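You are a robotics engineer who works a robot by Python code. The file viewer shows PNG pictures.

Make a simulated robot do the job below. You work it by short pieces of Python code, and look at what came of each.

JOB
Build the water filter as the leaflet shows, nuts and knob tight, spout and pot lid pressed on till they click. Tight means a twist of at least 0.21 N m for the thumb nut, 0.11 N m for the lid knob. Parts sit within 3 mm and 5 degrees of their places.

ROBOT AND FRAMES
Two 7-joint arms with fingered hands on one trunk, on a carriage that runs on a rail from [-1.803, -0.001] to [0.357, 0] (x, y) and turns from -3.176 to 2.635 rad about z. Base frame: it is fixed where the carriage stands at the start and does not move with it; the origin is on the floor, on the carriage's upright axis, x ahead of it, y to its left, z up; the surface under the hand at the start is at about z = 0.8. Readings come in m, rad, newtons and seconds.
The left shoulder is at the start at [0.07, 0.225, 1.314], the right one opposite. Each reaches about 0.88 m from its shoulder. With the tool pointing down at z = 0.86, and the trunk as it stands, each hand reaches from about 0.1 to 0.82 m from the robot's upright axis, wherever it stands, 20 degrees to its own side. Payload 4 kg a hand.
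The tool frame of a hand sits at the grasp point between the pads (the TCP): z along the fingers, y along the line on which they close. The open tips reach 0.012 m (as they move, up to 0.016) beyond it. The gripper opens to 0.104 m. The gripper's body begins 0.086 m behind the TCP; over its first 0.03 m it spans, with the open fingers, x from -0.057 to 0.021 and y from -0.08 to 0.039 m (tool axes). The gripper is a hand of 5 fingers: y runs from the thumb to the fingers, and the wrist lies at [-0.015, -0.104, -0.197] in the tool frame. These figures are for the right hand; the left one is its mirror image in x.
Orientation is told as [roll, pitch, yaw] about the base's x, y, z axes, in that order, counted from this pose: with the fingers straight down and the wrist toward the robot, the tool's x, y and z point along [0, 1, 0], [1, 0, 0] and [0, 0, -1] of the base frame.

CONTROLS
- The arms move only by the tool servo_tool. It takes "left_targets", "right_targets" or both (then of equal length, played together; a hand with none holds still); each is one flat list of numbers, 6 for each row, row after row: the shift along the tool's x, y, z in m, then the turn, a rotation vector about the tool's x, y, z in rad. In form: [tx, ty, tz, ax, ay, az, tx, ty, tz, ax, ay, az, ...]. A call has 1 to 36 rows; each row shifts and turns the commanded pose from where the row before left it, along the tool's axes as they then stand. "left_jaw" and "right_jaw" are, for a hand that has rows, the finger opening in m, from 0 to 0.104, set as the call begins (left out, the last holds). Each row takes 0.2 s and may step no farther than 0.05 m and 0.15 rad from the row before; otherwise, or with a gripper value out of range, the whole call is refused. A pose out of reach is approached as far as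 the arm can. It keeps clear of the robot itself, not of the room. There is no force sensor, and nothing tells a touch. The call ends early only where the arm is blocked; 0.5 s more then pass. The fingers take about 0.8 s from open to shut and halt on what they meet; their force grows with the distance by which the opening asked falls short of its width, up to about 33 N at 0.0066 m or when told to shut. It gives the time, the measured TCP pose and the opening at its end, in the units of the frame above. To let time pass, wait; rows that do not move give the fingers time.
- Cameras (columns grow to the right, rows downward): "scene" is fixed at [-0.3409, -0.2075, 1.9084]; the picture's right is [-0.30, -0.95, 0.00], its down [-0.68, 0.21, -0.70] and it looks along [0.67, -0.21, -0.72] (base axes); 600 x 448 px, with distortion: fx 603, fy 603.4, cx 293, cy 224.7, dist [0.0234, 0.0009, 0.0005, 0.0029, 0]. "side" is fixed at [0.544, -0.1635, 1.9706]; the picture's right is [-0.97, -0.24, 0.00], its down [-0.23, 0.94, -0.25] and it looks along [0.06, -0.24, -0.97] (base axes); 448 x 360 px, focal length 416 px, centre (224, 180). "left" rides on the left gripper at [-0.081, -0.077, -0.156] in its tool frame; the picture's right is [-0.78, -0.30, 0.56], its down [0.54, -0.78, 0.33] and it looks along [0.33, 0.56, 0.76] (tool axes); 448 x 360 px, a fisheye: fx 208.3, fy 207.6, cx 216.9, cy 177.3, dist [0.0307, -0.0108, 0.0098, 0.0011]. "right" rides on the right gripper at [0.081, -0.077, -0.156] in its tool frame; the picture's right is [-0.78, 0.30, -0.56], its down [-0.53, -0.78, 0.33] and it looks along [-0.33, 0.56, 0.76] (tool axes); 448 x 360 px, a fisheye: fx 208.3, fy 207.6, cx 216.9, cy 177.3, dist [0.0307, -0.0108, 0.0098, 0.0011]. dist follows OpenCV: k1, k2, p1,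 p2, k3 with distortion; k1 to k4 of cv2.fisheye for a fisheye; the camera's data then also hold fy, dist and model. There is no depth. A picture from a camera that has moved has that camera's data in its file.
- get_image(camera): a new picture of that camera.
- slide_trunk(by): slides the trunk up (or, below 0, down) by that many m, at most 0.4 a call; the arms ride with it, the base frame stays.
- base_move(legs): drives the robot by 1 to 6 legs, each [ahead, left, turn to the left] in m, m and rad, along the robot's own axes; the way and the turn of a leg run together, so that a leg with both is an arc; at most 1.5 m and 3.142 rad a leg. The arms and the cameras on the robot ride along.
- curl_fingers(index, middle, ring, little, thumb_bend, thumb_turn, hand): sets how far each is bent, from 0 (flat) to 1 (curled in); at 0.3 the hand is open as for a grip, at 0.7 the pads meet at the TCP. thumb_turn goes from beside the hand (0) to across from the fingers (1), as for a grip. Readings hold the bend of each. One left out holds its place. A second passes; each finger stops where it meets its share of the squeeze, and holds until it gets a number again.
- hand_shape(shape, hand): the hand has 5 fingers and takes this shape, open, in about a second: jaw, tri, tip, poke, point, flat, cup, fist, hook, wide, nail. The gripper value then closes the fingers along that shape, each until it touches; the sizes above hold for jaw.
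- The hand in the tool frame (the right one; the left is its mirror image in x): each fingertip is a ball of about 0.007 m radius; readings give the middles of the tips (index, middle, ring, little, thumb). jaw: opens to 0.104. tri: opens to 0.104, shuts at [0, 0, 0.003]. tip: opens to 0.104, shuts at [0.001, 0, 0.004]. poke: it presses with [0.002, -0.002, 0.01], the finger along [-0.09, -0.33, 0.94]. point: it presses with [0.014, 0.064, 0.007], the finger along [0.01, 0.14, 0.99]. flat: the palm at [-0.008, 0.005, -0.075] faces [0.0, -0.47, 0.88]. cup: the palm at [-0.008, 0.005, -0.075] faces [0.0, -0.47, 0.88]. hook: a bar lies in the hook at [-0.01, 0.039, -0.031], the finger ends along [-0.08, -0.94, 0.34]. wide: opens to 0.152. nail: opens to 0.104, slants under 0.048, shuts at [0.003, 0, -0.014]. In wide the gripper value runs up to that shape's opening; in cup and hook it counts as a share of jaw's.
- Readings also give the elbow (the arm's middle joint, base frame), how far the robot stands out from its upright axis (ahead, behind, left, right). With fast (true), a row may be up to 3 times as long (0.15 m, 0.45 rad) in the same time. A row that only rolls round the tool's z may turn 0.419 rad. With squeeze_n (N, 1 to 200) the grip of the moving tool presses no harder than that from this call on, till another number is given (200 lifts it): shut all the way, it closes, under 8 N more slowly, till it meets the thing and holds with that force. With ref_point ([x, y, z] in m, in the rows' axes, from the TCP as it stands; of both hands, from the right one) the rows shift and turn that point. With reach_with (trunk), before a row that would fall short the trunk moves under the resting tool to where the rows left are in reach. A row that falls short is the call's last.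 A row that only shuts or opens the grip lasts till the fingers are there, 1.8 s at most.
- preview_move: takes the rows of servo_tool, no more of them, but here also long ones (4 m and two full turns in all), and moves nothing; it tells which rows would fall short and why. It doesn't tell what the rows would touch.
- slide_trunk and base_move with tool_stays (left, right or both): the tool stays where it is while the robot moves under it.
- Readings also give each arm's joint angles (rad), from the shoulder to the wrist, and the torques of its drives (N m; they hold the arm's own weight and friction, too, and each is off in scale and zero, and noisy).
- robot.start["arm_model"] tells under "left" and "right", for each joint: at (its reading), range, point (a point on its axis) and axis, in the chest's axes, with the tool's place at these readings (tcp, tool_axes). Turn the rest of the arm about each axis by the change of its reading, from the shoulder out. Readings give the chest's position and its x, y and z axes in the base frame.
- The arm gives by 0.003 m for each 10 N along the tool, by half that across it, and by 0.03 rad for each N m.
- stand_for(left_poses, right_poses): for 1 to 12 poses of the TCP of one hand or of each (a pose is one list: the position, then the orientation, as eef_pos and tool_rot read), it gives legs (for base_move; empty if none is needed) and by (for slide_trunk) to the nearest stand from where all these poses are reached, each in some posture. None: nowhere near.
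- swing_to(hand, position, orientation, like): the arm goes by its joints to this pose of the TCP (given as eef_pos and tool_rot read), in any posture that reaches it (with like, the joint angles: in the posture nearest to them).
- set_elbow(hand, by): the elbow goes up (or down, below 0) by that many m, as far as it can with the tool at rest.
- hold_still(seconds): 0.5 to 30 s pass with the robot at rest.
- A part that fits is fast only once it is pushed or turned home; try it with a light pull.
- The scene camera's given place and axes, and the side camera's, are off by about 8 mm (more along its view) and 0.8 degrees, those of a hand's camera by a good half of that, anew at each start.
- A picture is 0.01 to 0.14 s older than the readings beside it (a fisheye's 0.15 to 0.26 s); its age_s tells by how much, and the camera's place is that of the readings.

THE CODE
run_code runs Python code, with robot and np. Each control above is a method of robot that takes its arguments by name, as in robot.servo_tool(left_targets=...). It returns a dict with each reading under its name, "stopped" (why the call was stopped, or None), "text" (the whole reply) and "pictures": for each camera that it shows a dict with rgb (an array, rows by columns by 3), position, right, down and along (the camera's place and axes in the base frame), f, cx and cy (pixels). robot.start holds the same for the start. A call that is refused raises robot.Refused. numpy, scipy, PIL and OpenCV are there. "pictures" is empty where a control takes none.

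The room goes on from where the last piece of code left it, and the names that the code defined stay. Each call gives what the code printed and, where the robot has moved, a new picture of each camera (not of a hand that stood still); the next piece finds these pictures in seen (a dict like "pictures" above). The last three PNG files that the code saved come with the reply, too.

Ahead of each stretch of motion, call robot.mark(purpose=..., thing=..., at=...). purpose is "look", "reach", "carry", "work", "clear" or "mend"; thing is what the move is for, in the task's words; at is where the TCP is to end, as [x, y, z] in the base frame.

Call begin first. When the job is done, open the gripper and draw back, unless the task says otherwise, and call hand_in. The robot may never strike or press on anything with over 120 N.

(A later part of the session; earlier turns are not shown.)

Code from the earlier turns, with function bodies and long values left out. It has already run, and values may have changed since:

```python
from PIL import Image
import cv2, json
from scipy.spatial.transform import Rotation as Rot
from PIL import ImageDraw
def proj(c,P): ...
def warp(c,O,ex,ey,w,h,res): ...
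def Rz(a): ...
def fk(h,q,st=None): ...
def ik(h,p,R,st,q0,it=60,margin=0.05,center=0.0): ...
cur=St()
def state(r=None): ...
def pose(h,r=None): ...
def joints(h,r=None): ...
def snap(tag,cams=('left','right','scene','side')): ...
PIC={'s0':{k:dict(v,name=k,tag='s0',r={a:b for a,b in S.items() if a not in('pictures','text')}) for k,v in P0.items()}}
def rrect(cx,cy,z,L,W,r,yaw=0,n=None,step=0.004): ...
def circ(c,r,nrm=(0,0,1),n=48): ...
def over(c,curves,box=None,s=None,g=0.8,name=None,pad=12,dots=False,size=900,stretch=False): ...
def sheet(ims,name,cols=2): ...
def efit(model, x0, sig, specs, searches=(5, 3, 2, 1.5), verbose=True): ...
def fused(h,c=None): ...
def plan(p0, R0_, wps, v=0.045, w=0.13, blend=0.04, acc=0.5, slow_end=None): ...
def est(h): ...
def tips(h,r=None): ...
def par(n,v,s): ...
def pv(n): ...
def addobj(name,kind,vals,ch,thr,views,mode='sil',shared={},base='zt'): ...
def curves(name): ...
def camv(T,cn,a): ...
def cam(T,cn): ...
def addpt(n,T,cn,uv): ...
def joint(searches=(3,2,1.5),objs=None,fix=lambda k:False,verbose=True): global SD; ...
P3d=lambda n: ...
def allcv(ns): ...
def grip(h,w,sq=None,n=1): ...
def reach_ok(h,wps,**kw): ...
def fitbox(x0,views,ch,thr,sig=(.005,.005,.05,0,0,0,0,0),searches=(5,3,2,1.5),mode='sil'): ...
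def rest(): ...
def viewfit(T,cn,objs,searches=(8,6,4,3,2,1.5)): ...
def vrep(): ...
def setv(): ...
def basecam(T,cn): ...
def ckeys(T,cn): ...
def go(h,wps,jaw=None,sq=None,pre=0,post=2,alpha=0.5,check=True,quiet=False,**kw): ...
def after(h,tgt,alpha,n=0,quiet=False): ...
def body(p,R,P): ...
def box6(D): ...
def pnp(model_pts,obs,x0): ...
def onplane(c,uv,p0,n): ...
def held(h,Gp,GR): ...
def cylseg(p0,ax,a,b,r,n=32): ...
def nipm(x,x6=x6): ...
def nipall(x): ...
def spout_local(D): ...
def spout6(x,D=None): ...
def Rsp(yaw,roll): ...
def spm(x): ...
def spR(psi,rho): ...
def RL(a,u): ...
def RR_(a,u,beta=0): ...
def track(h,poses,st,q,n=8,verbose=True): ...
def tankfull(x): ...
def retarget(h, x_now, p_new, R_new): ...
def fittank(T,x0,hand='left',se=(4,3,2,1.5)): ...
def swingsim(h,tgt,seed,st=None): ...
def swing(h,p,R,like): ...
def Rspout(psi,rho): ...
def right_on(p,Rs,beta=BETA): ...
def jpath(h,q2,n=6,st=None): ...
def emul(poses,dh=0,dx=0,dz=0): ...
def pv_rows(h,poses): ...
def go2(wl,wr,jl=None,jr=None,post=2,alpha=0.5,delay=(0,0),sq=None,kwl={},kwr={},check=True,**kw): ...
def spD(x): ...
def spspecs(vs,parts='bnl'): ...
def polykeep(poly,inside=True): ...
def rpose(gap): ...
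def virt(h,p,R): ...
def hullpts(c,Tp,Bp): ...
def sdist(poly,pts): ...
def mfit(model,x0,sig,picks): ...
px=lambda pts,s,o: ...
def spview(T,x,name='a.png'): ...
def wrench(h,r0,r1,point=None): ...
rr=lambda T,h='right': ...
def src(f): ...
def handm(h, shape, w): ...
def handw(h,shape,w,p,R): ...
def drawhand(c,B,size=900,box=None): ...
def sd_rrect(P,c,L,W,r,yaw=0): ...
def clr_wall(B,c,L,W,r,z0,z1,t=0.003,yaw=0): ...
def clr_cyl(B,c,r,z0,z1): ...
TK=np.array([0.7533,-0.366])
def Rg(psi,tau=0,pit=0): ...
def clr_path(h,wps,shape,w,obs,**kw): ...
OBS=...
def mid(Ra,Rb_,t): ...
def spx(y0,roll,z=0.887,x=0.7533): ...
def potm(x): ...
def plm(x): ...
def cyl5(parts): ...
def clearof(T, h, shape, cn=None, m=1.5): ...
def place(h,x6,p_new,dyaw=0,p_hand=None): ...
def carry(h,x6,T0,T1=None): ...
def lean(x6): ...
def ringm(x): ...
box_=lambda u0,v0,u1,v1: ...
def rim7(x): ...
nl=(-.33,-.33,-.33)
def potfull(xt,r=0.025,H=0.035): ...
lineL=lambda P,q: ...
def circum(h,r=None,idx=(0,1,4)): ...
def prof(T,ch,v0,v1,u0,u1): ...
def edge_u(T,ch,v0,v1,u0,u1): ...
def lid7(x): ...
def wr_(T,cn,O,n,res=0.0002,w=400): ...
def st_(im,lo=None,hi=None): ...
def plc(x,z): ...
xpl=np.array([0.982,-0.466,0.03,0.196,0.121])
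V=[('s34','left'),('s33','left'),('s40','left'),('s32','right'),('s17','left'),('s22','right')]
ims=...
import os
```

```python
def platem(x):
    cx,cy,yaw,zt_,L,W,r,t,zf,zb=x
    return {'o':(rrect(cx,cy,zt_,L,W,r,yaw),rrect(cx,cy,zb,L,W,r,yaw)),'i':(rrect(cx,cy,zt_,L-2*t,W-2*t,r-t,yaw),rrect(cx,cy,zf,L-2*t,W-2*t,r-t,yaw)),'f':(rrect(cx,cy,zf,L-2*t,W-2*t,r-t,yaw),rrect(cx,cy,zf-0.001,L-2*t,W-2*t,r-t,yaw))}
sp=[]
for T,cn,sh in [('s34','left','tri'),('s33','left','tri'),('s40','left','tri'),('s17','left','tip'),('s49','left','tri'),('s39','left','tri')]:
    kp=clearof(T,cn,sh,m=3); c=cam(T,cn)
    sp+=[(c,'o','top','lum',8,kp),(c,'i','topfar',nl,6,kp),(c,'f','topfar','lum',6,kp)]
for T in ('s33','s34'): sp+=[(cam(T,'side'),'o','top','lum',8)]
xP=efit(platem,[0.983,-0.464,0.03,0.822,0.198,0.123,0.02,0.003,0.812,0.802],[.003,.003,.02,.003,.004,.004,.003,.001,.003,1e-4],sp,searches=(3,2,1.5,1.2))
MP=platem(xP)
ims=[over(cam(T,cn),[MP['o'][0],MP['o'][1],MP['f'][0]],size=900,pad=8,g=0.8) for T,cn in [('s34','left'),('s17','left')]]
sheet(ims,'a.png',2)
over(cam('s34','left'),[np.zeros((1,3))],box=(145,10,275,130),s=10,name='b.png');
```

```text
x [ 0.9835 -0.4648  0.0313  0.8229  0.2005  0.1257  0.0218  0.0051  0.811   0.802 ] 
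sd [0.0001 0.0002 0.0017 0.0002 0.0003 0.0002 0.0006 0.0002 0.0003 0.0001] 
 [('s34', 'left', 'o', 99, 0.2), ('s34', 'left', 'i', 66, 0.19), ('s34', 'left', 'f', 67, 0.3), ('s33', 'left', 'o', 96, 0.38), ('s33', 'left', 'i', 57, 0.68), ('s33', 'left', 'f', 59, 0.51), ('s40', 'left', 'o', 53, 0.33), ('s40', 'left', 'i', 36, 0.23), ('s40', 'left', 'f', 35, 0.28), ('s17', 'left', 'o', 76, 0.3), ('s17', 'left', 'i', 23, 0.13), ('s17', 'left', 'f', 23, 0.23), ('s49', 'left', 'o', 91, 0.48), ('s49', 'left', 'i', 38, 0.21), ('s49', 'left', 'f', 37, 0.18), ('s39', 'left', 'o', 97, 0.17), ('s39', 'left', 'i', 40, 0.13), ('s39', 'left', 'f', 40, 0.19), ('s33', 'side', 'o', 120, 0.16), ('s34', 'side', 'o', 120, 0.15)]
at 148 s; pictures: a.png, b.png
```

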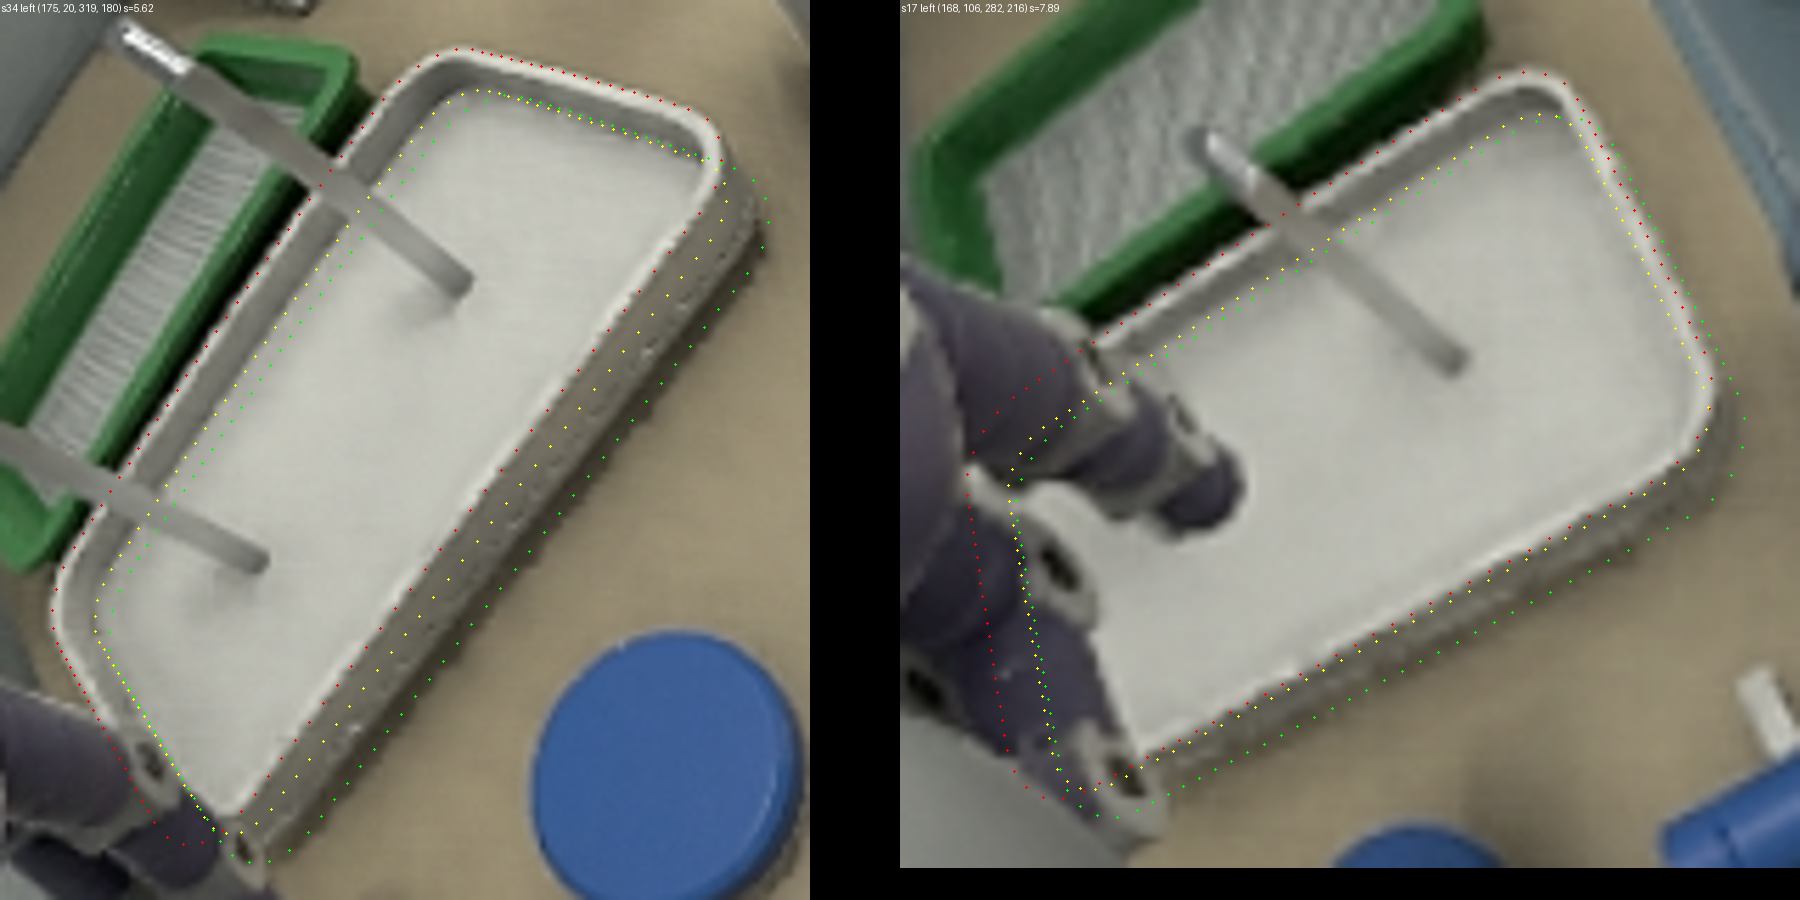

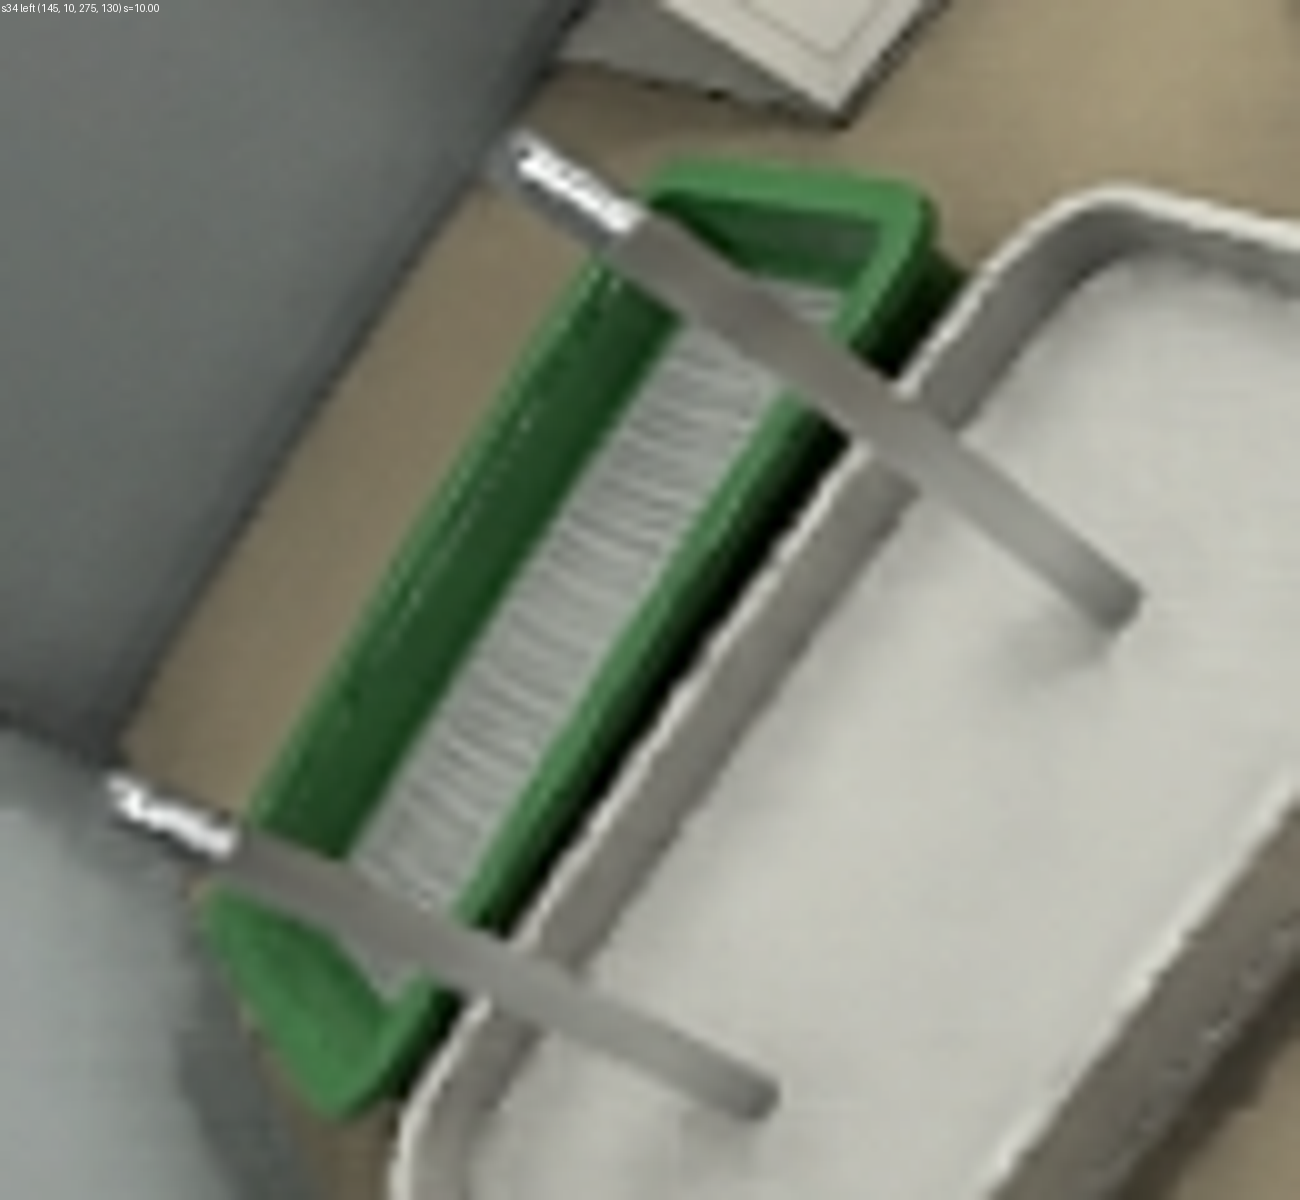

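```python
def handview(T,cn,h,size=900,grid=True,ext=0.10):
    # picture warped on the tool's y-z plane
    r=PIC[T][cn]['r']; p,R=pose(h,r); c=cam(T,cn); res=2*ext/size
    im=Image.fromarray(warp(c,p-R[:,1]*ext-R[:,2]*(1.6*ext),R[:,1],R[:,2],size,size,res)); d=ImageDraw.Draw(im,'RGBA')
    for y in np.arange(-ext,ext,0.02): u=(y+ext)/res; d.line([u,0,u,size],fill=(0,255,255,70)); d.text((u+2,2),'%.2f'%y,fill=(255,255,0,255))
    for z in np.arange(-1.6*ext,0.4*ext,0.02): v=(z+1.6*ext)/res; d.line([0,v,size,v],fill=(0,255,255,70)); d.text((2,v+2),'%.2f'%z,fill=(255,255,0,255))
    d.text((20,20),'%s %s w=%.3f view %s'%(T,cn,r[h+'_gripper_width'],np.round(R.T@(c['position']-p),2)),fill=(255,0,0,255))
    return im
for T in PIC:
    r=list(PIC[T].values())[0]['r']
    try: print(T,r['left_shape'],r['left_gripper_width'],r['right_shape'],r['right_gripper_width'],end=' | ')
    except: pass
sheet([handview('s33','right','left'),handview('s33','scene','left'),handview('s33','left','left'),handview('s22','right','left')],'a.png')
```

```text
s0 jaw 0.1038 jaw 0.1035 | s1 jaw 0.1038 jaw 0.1035 | s2 jaw 0.1034 jaw 0.1035 | s3 wide 0.1495 jaw 0.1035 | s4 wide 0.1277 jaw 0.1035 | s5 wide 0.1276 jaw 0.1035 | s6 wide 0.1275 jaw 0.1035 | s7 wide 0.0955 jaw 0.1035 | s8 wide 0.0955 jaw 0.1035 | s9 jaw 0.0993 jaw 0.1035 | s10 jaw 0.0401 jaw 0.1035 | s11 jaw 0.0002 jaw 0.1035 | s12 jaw 0.0002 jaw 0.1035 | s13 jaw 0.0002 jaw 0.1035 | s14 jaw 0.0002 jaw 0.1035 | s15 jaw 0.0002 jaw 0.1035 | s16 jaw 0.0416 jaw 0.1035 | s17 tip 0.09 jaw 0.1035 | s18 tip 0.0345 jaw 0.1035 | s19 tip 0.017 tri 0.1019 | s20 tip 0.0169 tri 0.0401 | s21 tip 0.0169 tri 0.0401 | s22 tip 0.0405 tri 0.0124 | s23 tip 0.029 tri 0.0123 | s24 tip 0.0019 tri 0.0123 | s25 tip 0.0012 tri 0.0121 | s26 tip 0.0012 tri 0.0131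 | s27 tip 0.0011 tri 0.0121 | s28 tip 0.0011 tri 0.0121 | s29 tip 0.0012 tri 0.0116 | s30 tip 0.0016 tri 0.011 | s31 tip 0.0016 tri 0.011 | s32 tip 0.031 tri 0.0418 | s33 tri 0.096 tri 0.0418 | s34 tri 0.0436 tri 0.0418 | s35 tri 0.0439 tri 0.0418 | s36 tri 0.0435 tri 0.0418 | s37 tri 0.0636 tri 0.0418 | s38 tri 0.0437 tri 0.0418 | s39 tri 0.0649 tri 0.0418 | s40 tri 0.0661 tri 0.0418 | s41 tri 0.0661 tri 0.0418 | s42 tri 0.062 tri 0.0418 | s43 tri 0.0394 tri 0.0418 | s44 tri 0.0393 tri 0.0418 | s45 tri 0.039 tri 0.0418 | s46 tri 0.0368 tri 0.0418 | s47 tri 0.0377 tri 0.0418 | s48 tri 0.0367 tri 0.0418 | s49 tri 0.0624 tri 0.0418 |
at 148 s; pictures: a.png
```

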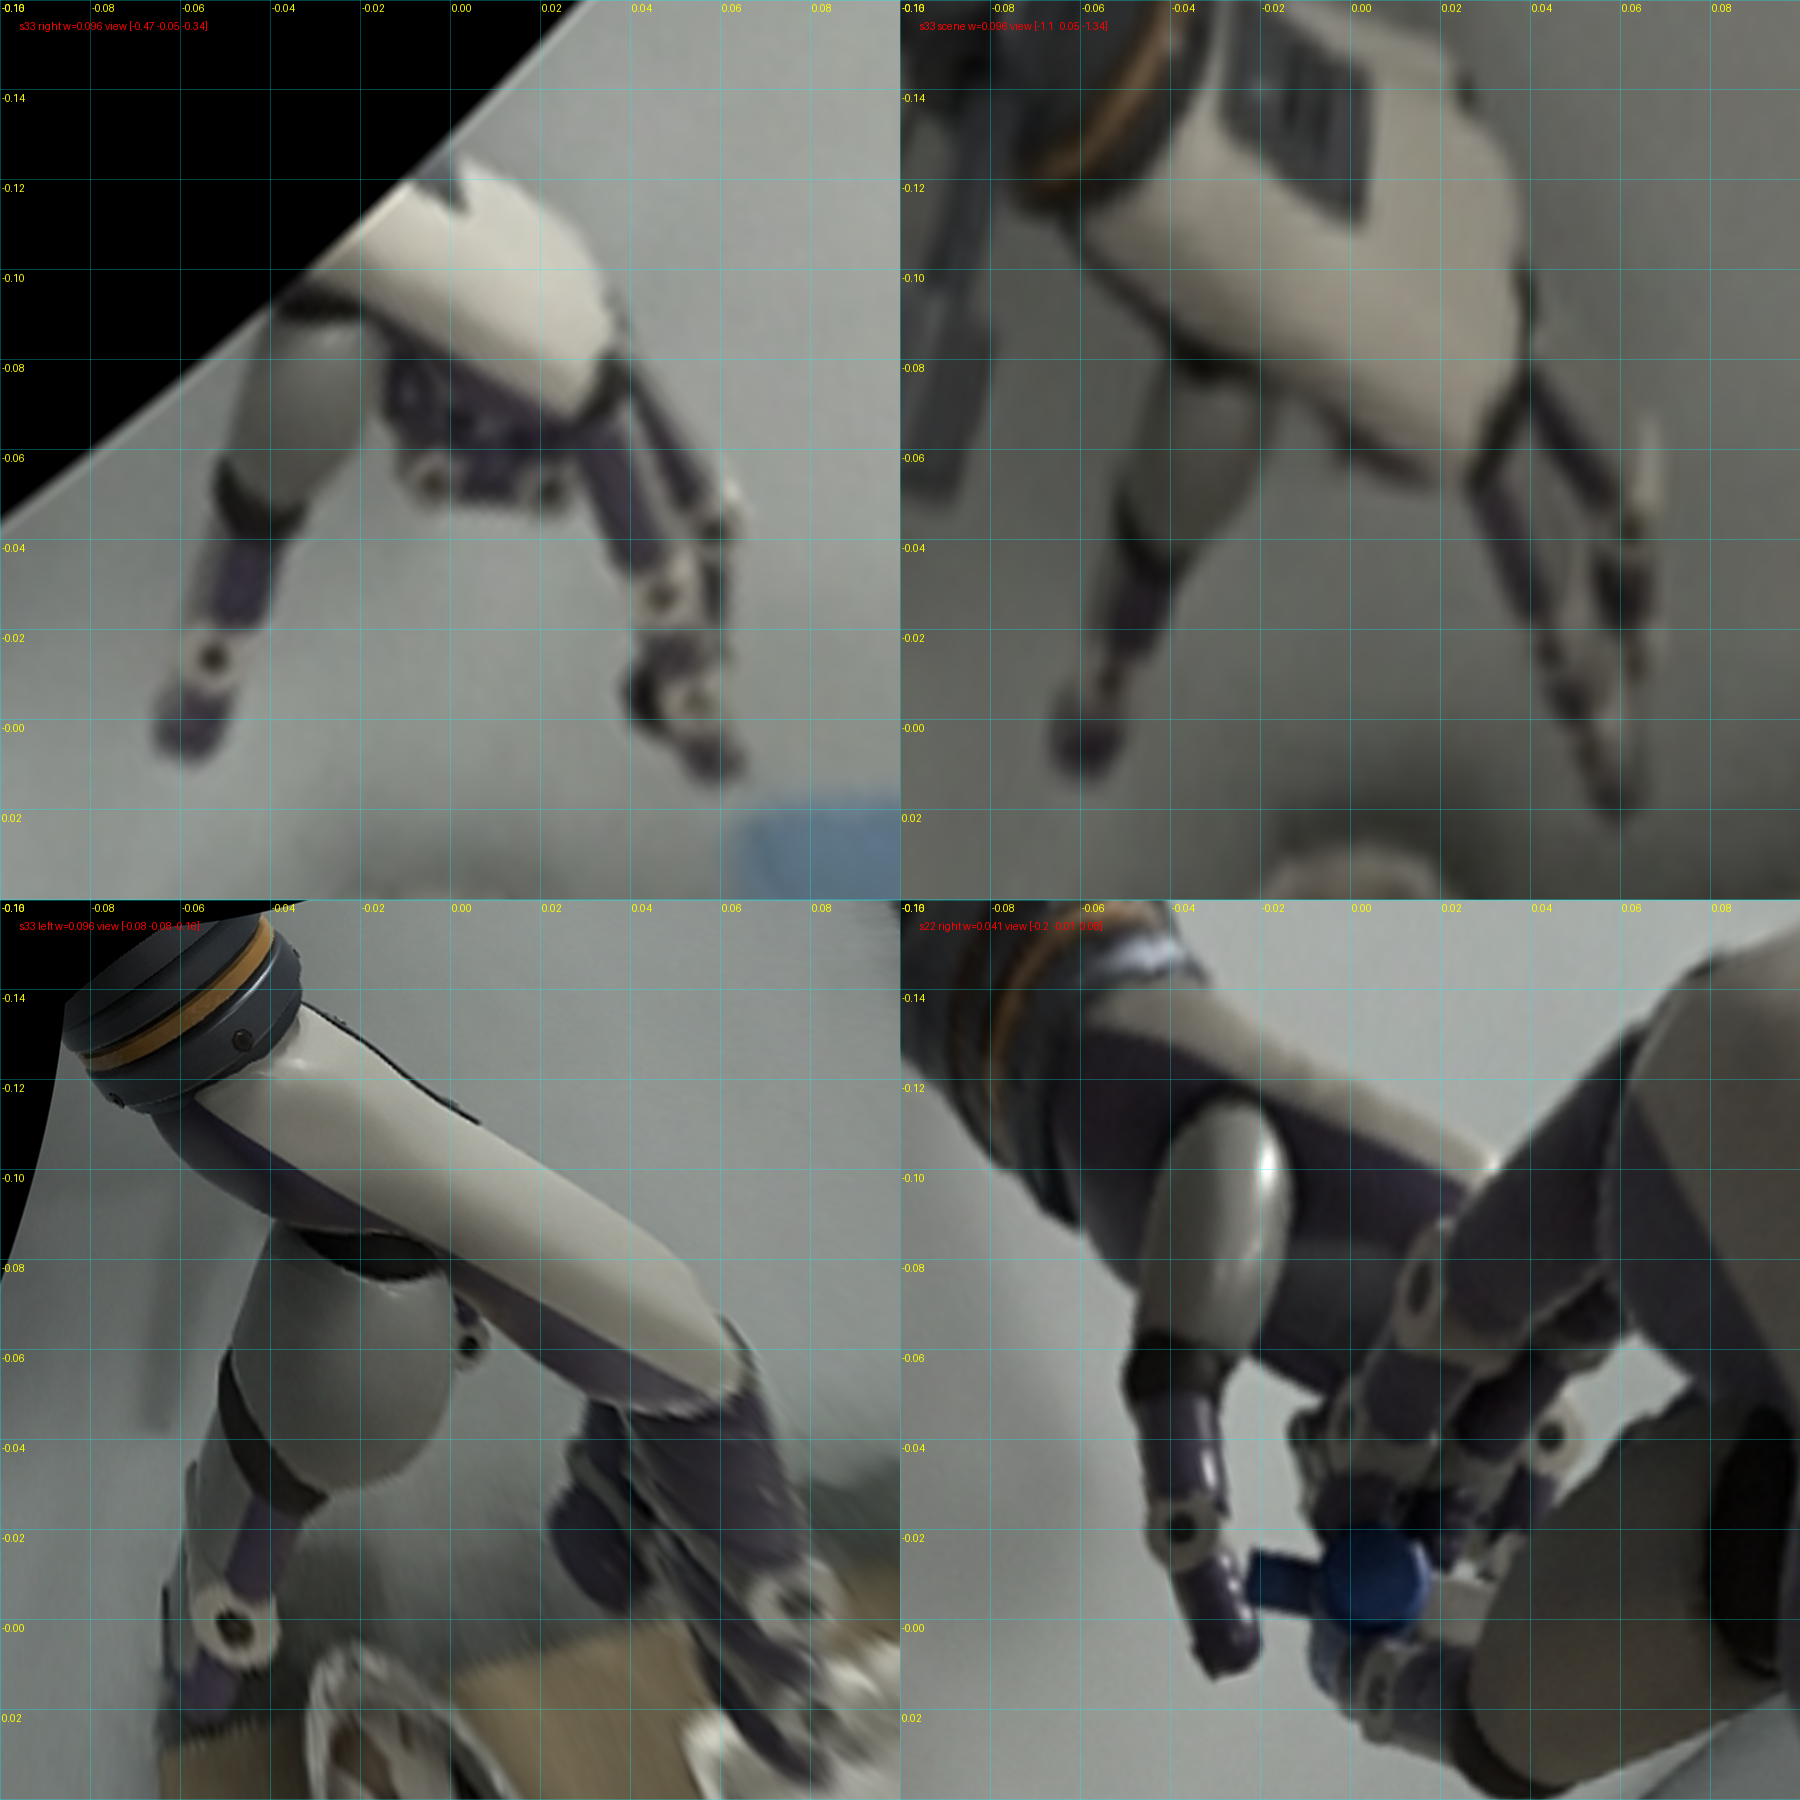

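```python
def rodsm(x):
    cx,cy,yaw,d,r,zt_=x; u=Rz(yaw)[:2,0]; out={}
    for n,s in (('a',1),('b',-1)):
        c_=np.array([cx,cy])+s*d*u; out[n]=(circ((*c_,zt_-0.018),r),circ((*c_,0.811),r)); out[n+'t']=(circ((*c_,zt_),r),circ((*c_,zt_-0.014),r))
    return out
sp=[]
def inplate(c):
    hull=np.float32(proj(c,MP['f'][0])); return lambda P,q:np.array([cv2.pointPolygonTest(hull,(float(a),float(b)),True)>2 for a,b in q])
for T,cn,sh in [('s34','left','tri'),('s33','left','tri'),('s40','left','tri'),('s17','left','tip'),('s49','left','tri'),('s39','left','tri'),('s22','right','tri'),('s33','side',None)]:
    c=cam(T,cn); k1=inplate(c); k2=clearof(T,cn,sh,m=3) if sh else (lambda P,q:True)
    sp+=[(c,n,'sil',nl,4,(lambda P,q,k1=k1,k2=k2:k1(P,q)&k2(P,q))) for n in 'ab']
xR=efit(rodsm,[xP[0],xP[1],xP[2],0.0438,0.0033,0.913],[.002,.002,.02,.002,.001,1e-5],sp,searches=(2,1.5,1.2))
MR=rodsm(xR)
ims=[over(cam(T,cn),[MR[n][0][::3],MR[n][1][::3],MR[n+'t'][0][::3],MR[n+'t'][1][::3]],size=600,pad=10) for T,cn,n in [('s34','left','a'),('s34','left','b'),('s40','left','b'),('s17','left','b'),('s22','right','a'),('s49','left','a')]]
sheet(ims,'a.png',3)
```

```text
x [ 0.9833 -0.4646  0.0303  0.043   0.0039  0.913 ] 
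sd [0.0001 0.0001 0.003  0.0001 0.0001 0.    ] 
 [('s34', 'left', 'a', 35, 0.13), ('s34', 'left', 'b', 36, 0.11), ('s33', 'left', 'a', 38, 0.35), ('s33', 'left', 'b', 38, 0.28), ('s40', 'left', 'a', 0, None), ('s40', 'left', 'b', 34, 0.72), ('s17', 'left', 'a', 4, 0.24), ('s17', 'left', 'b', 46, 0.15), ('s49', 'left', 'a', 45, 0.29), ('s49', 'left', 'b', 0, None), ('s39', 'left', 'a', 44, 0.13), ('s39', 'left', 'b', 0, None), ('s22', 'right', 'a', 31, 0.12), ('s22', 'right', 'b', 43, 0.21), ('s33', 'side', 'a', 80, 0.09), ('s33', 'side', 'b', 77, 0.12)]
at 148 s; pictures: a.png
```

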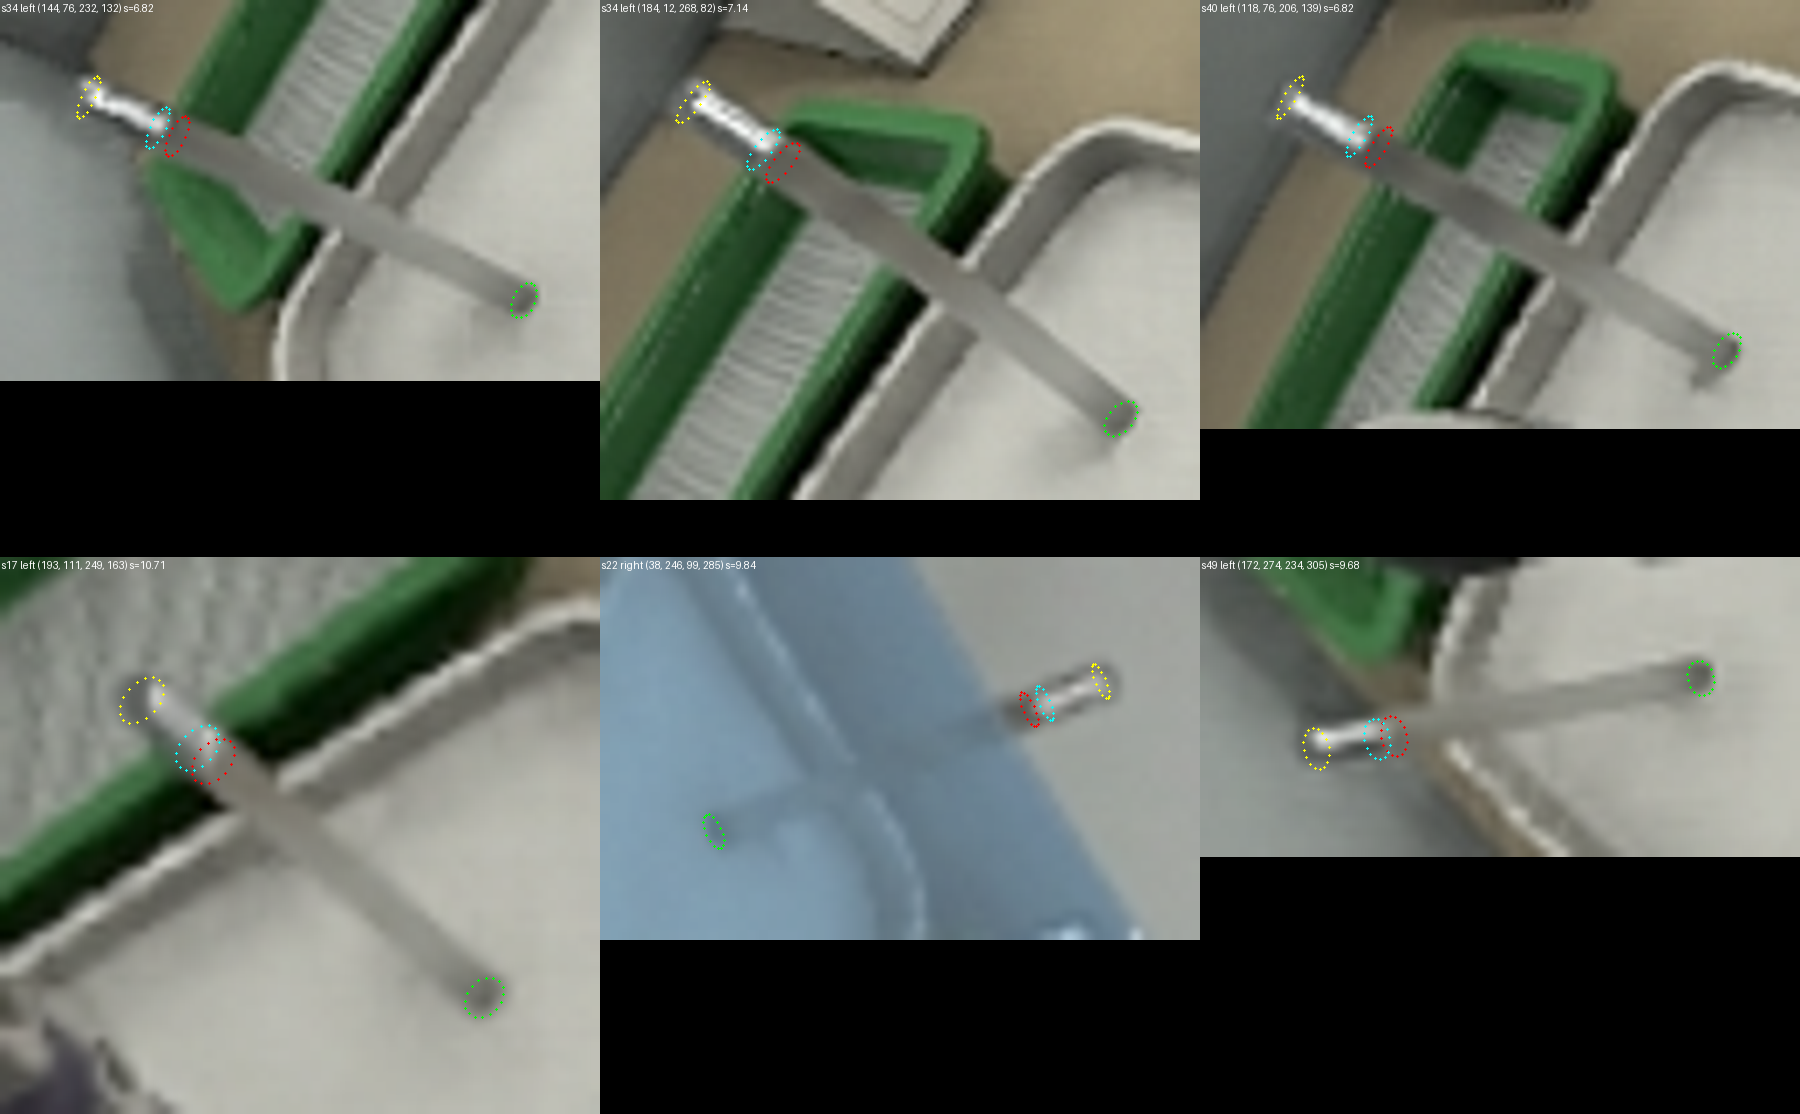

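```python
PLc=np.array([0.9834,-0.4647]); PLyaw=0.031
def armballs(pts):
    return np.array([np.r_[pts[5]+(pts[3]-pts[5])*t,0.045+0.012*t] for t in np.linspace(0,1,9)])
def clr_arm(h,wps,shape,w,obs,st=None,q=None,verbose=True,**kw):
    st=st or state(); p,R=est(h) if q is None else fk(h,q,st)[:2]; q=joints(h) if q is None else q
    ps=plan(p,R,wps,**{**kw,'v':0.02,'w':0.06}); out={n:(9,None) for n in obs}; worst=0; qs=[]
    for p_,R_ in ps:
        q,e,er,pts=ik(h,p_,R_,st,q,center=0.05,it=20); worst=max(worst,e+.2*er); qs.append(q)
        B=np.vstack([handw(h,shape,w,p_,R_),armballs(pts)])
        for n,f in obs.items():
            c=f(B)
            if c.min()<out[n][0]: out[n]=(round(float(c.min()),3),int(c.argmin()),np.round(p_,3))
    qs=np.array(qs)
    if verbose: print(h,'ikerr %.3f'%worst,'qend',np.round(q,2),'q6 max %.2f'%np.abs(qs[:,5]).max(),'q4 max %.2f'%qs[:,3].max(),'elb',np.round(pts[3],2),{k:v for k,v in out.items() if v[0]<0.04})
    return q
OBS['rods']=lambda B:np.minimum(*[clr_cyl(B,PLc+s*0.043*Rz(PLyaw)[:2,0],0.004,0.8,0.914) for s in (1,-1)])
OBS['plate']=lambda B:clr_wall(B,PLc,0.2,0.125,0.02,0.8,0.823,0.06,PLyaw)
OBS['table']=lambda B:np.where((B[:,1]<-0.271+B[:,3])&(B[:,0]>0.18-B[:,3]),B[:,2]-B[:,3]-0.802,1)
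p,R=est('left')
for tau in (-0.7,-0.9,-1.1):
    Rq=Rg(PLyaw,tau); pq=np.r_[PLc,0.893]+Rq[:,2]*0.012
    hov=pq-Rq[:,2]*0.055
    wl=[(np.array([0.93,-0.38,1.0]),mid(R,Rq,0.5)),(hov,Rq)]
    print('tau',tau,pq); q=clr_arm('left',wl,'tri',0.104,OBS)
    q=clr_arm('left',[(pq,Rq)],'tri',0.104,OBS,q=q)
    Rt=Rg(0,tau); pt=np.r_[TK,0.959+0.086]+Rt[:,2]*0.012
    q=clr_arm('left',[(pq+[0,0,0.17],Rq),(pt+[0,0,0.02],Rt),(pt,Rt)],'tri',0.094,{k:OBS[k] for k in ('tank','spout','wall')},q=q)
```

```text
tau -0.7 [ 0.9836 -0.4724  0.8838]
left ikerr 0.000 qend [ 0.69  0.16 -0.56  1.22 -0.04 -0.98  1.6 ] q6 max 1.17 q4 max 1.53 elb [ 0.75 -0.01  1.03] {'tank': (0.031, 8, array([ 0.841, -0.37 ,  1.001])), 'rods': (0.018, 8, array([ 0.983, -0.437,  0.926]))}
left ikerr 0.000 qend [ 0.76  0.06 -0.59  0.93 -0.12 -0.81  1.67] q6 max 0.96 q4 max 1.18 elb [ 0.74 -0.04  1.04] {'tank': (0.024, 73, array([ 0.984, -0.472,  0.884])), 'rods': (0.004, 62, array([ 0.984, -0.472,  0.884]))}
left ikerr 0.000 qend [ 0.44  0.05 -0.72  2.05 -0.3  -1.67  1.62] q6 max 1.71 q4 max 2.06 elb [0.68 0.01 0.97] {'tank': (0.031, 73, array([ 0.984, -0.472,  0.893]))}
tau -0.9 [ 0.9837 -0.4741  0.8855]
left ikerr 0.000 qend [ 0.55  0.11 -0.39  1.27 -0.11 -0.75  1.59] q6 max 1.17 q4 max 1.51 elb [0.72 0.01 0.99] {'tank': (0.031, 8, array([ 0.841, -0.37 ,  1.001])), 'rods': (0.021, 8, array([ 0.981, -0.43 ,  0.922]))}
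left ikerr 0.000 qend [ 0.65  0.02 -0.41  0.97 -0.22 -0.6   1.68] q6 max 0.73 q4 max 1.22 elb [ 0.72 -0.03  1.01] {'tank': (0.002, 77, array([ 0.984, -0.474,  0.886])), 'rods': (0.004, 62, array([ 0.984, -0.474,  0.886]))}
left ikerr 0.000 qend [ 0.3   0.05 -0.67  2.1  -0.37 -1.43  1.69] q6 max 1.46 q4 max 2.11 elb [0.65 0.04 0.95] {'tank': (0.01, 77, array([ 0.984, -0.474,  0.895]))}
tau -1.1 [ 0.9837 -0.4754  0.8876]
left ikerr 0.000 qend [ 0.44  0.02 -0.19  1.25 -0.08 -0.48  1.46] q6 max 1.17 q4 max 1.50 elb [0.68 0.01 0.98] {'tank': (0.026, 73, array([ 0.982, -0.426,  0.913])), 'rods': (0.024, 8, array([ 0.981, -0.425,  0.915]))}
left ikerr 0.000 qend [ 0.57 -0.08 -0.17  0.95 -0.25 -0.33  1.57] q6 max 0.46 q4 max 1.20 elb [ 0.68 -0.04  1.  ] {'tank': (-0.01, 77, array([ 0.984, -0.475,  0.888])), 'rods': (0.004, 62, array([ 0.984, -0.475,  0.888])), 'plate': (0.034, 30, array([ 0.984, -0.475,  0.888]))}
left ikerr 0.000 qend [ 0.17  0.06 -0.62  2.11 -0.43 -1.15  1.79] q6 max 1.19 q4 max 2.12 elb [0.62 0.07 0.94] {'tank': (-0.007, 77, array([ 0.984, -0.475,  0.897]))}
at 148 s; pictures: none, as the robot has not moved
```

```python
tau=-0.72; Rq=Rg(PLyaw,tau); pq=np.r_[PLc,0.888]+Rq[:,2]*0.012; hov=pq-Rq[:,2]*0.04
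robot.mark(purpose='reach',thing='white plate with the rods',at=[float(a) for a in pq])
p,R=est('left')
wl=[(np.array([0.92,-0.38,1.01]),mid(R,Rq,0.5)),(pq-Rq[:,2]*0.08,Rq),(hov,Rq)]
clr_arm('left',wl,'tri',0.104,OBS)
go('left',wl,jaw=0.104,post=3,slow_end=0.35)
snap('s50'); c=cam('s50','left'); print(cur.r['left_fingertips']); print(tips('left'))
cv=[MR[k][i][::3] for k in ('a','b') for i in (0,1)]+[MR['at'][0][::3],MR['bt'][0][::3],MP['o'][0]]
over(c,cv,size=1200,name='a.png')
```

```text
left ikerr 0.000 qend [ 0.69  0.13 -0.56  1.15 -0.07 -0.91  1.62] q6 max 1.17 q4 max 1.57 elb [ 0.75 -0.01  1.02] {'tank': (0.031, 8, array([ 0.841, -0.37 ,  1.001])), 'rods': (0.008, 8, array([ 0.983, -0.446,  0.909]))}
left 24 rows; at [ 0.9831 -0.4466  0.9092] err mm [ 0.2 -0.4  0.2] rot [ 2. -3.  5.] w 0.1013 q [0.688, 0.127, -0.565, 1.148, -0.087, -0.913, 1.639] elb [0.7479, -0.0143, 1.0237] tq [17.93, -0.53, 2.22, 5.4, -0.49, 0.9, 0.12]
[[-0.0087, 0.0582, 0.0032], [0.0082, 0.0587, 0.0039], [0.0247, -0.007, -0.0548], [0.036, -0.0086, -0.0619], [-0.0003, -0.0601, 0.0018]]
[[ 1.0416 -0.4525  0.9124]
 [ 1.0417 -0.4402  0.9007]
 [ 0.9741 -0.3915  0.9338]
 [ 0.972  -0.3784  0.9317]
 [ 0.9231 -0.4495  0.9076]]
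at 153 s; pictures: scene, left, side, a.png
```

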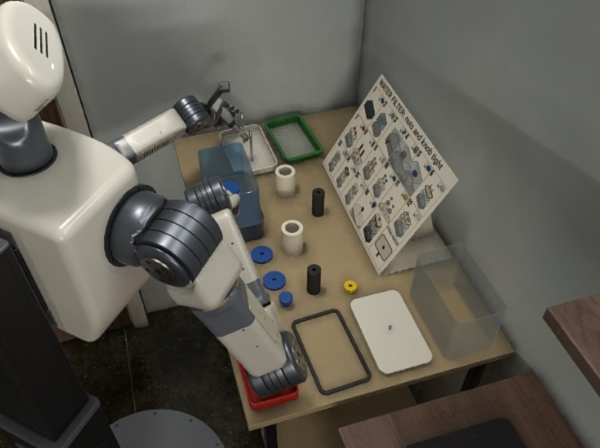

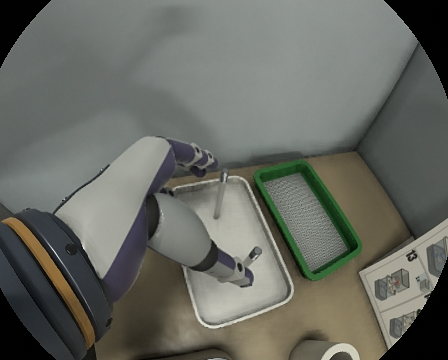

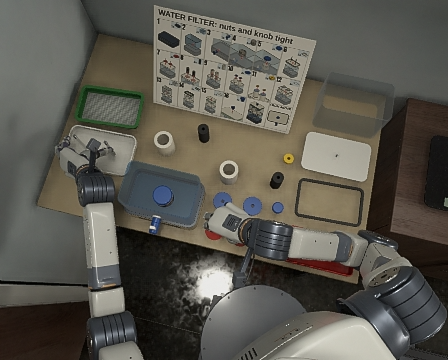

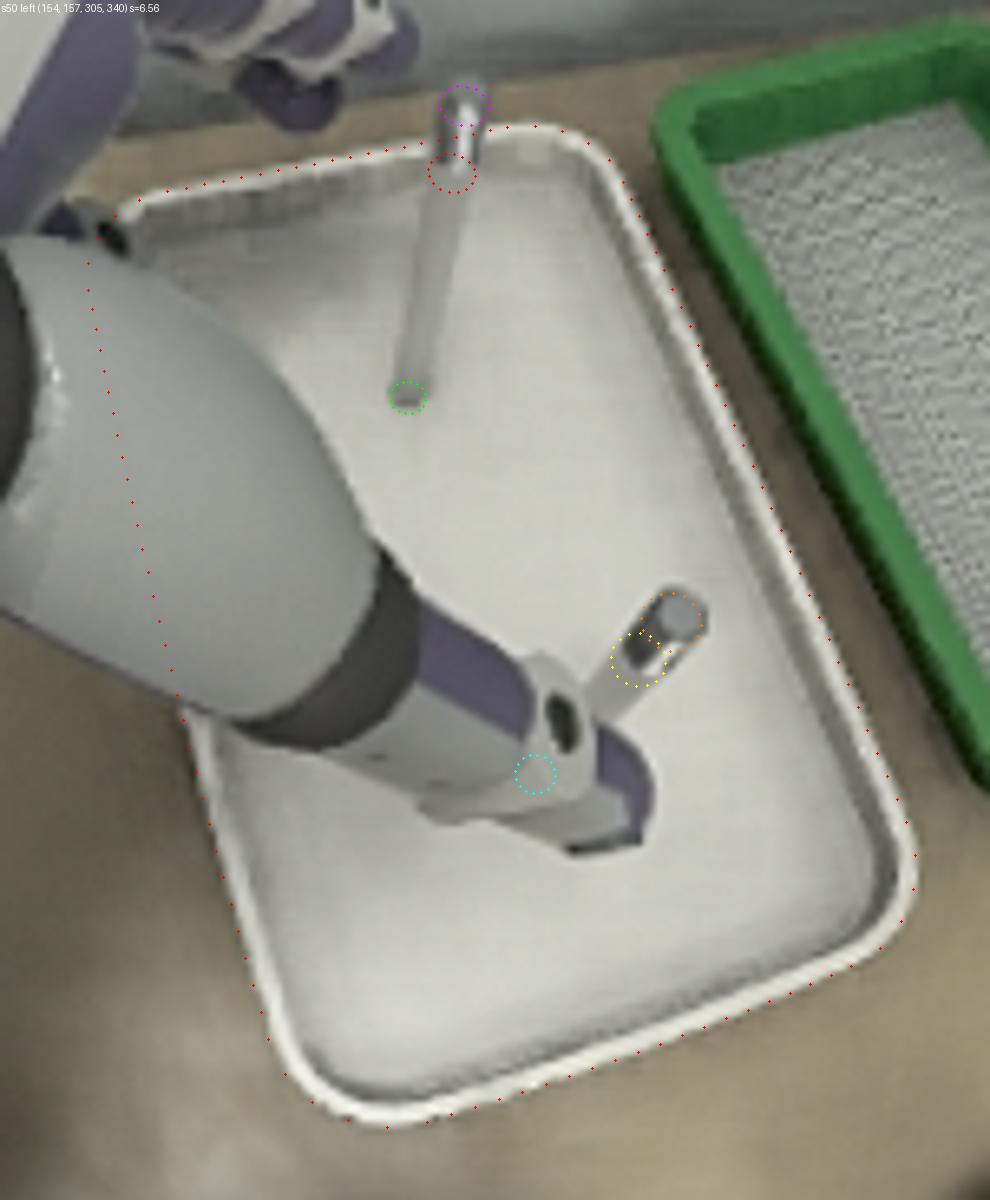

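```python
r0=cur.r
go('left',[(pq,Rq)],v=0.018,post=1,alpha=0.3); print(cur.r['left_fingertips'])
grip('left',0.0,sq=15); GRASP=fused('left')
robot.mark(purpose='carry',thing='white plate with the rods',at=[0.753,-0.375,1.04])
p,R=est('left'); go('left',[(p+[0,0,0.018],R)],v=0.012,post=3)
print(wrench('left',r0,cur.r),cur.r['left_fingertips'])
snap('s51'); c=cam('s51','left')
PD=dict(L=xP[4],W=xP[5],r=xP[6],t=xP[7])
def plate6(x):
    # origin: centre of the plate's underside (plug bottom)
    R=Rot.from_rotvec(x[3:6]).as_matrix(); L,W,r,t=PD['L'],PD['W'],PD['r'],PD['t']; b=lambda P:body(x[:3],R,P)
    d={'o':(b(rrect(0,0,0.021,L,W,r)),b(rrect(0,0,0.005,L,W,r))),'i':(b(rrect(0,0,0.021,L-2*t,W-2*t,r-t)),b(rrect(0,0,0.009,L-2*t,W-2*t,r-t))),'f':(b(rrect(0,0,0.009,L-2*t,W-2*t,r-t)),b(rrect(0,0,0.008,L-2*t,W-2*t,r-t)))}
    for n,s in (('a',1),('b',-1)):
        d[n]=(b(circ((s*0.043,0,0.07),0.004)),b(circ((s*0.043,0,0.009),0.004))); d[n+'t']=(b(circ((s*0.043,0,0.1125),0.004)),b(circ((s*0.043,0,0.097),0.004)))
    return d
def fitplate(T,x0,sig=[.003]*3+[.04]*3,views=(('left','tri'),('side',None)),se=(4,3,2,1.5)):
    sp=[]
    for cn,sh in views:
        c=cam(T,cn); kp=clearof(T,cn,sh,m=3) if sh else clearof(T,'left','tri',cn=cn,m=15)
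        sp+=[(c,'o','top','lum',8,kp)]
        if sh: sp+=[(c,'i','topfar',nl,6,kp),(c,'f','topfar','lum',6,kp),(c,'a','sil',nl,4,kp),(c,'b','sil',nl,4,kp)]
    return efit(plate6,x0,sig,sp,searches=se)
x0=np.r_[PLc,0.802+fused('left')[0][2]-GRASP[0][2],0,0,PLyaw]
xpl=fitplate('s51',x0); M=plate6(xpl); print(x0)
over(c,[M['o'][0],M['f'][0],M['at'][0][::3],M['bt'][0][::3],M['a'][1][::3]],size=1200,name='a.png')
```

```text
left 5 rows; at [ 0.9837 -0.472   0.8796] err mm [0.1 0.6 0.6] rot [-1. -1. -3.] w 0.1013 q [0.737, 0.054, -0.572, 0.944, -0.14, -0.787, 1.676] elb [0.7422, -0.0391, 1.0327] tq [18.96, -0.97, 1.12, 5.41, -0.23, 0.96, 0.07]
[[-0.0089, 0.0591, 0.0034], [0.0082, 0.0587, 0.0039], [0.0247, -0.007, -0.0548], [0.036, -0.0086, -0.0619], [-0.0003, -0.0601, 0.0018]]
left grip w 0.0923 tips [[-0.0088, 0.056, 0.0031], [0.0082, 0.0511, 0.0039], [0.0247, -0.007, -0.0548], [0.036, -0.0086, -0.0619], [-0.0004, -0.0568, 0.0027]] bend [0.33, 0.36, 0.95, 0.96, 0.33, 0.97] pos [0.9845, -0.4716, 0.8791] None
left 6 rows; at [ 0.9835 -0.4727  0.8972] err mm [-0.1 -0.3  0.1] rot [ 3. -1. -4.] w 0.0891 q [0.742, 0.063, -0.564, 0.997, -0.119, -0.836, 1.649] elb [0.7436, -0.0374, 1.0366] tq [21.77, -1.87, 1.9, 6.43, -0.47, 1.35, 0.25]
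[ 0.72 -3.46  2.37  0.33  0.15  0.17] [[-0.0095, 0.051, 0.0038], [0.0093, 0.051, 0.0036], [0.0252, -0.0064, -0.0642], [0.0359, -0.0063, -0.0688], [0.001, -0.0522, 0.0033]]
x [ 0.983  -0.4703  0.8193  0.0088 -0.006   0.0307] 
sd [0.0001 0.0001 0.0004 0.0059 0.0048 0.0022] 
 [('s51', 'left', 'o', 71, 0.38), ('s51', 'left', 'i', 72, 0.49), ('s51', 'left', 'f', 74, 0.26), ('s51', 'left', 'a', 34, 0.13), ('s51', 'left', 'b', 0, None), ('s51', 'side', 'o', 66, 0.62)]
[ 0.9834 -0.4647  0.8197  0.      0.      0.031 ]
at 156 s; pictures: scene, left, side, a.png
```

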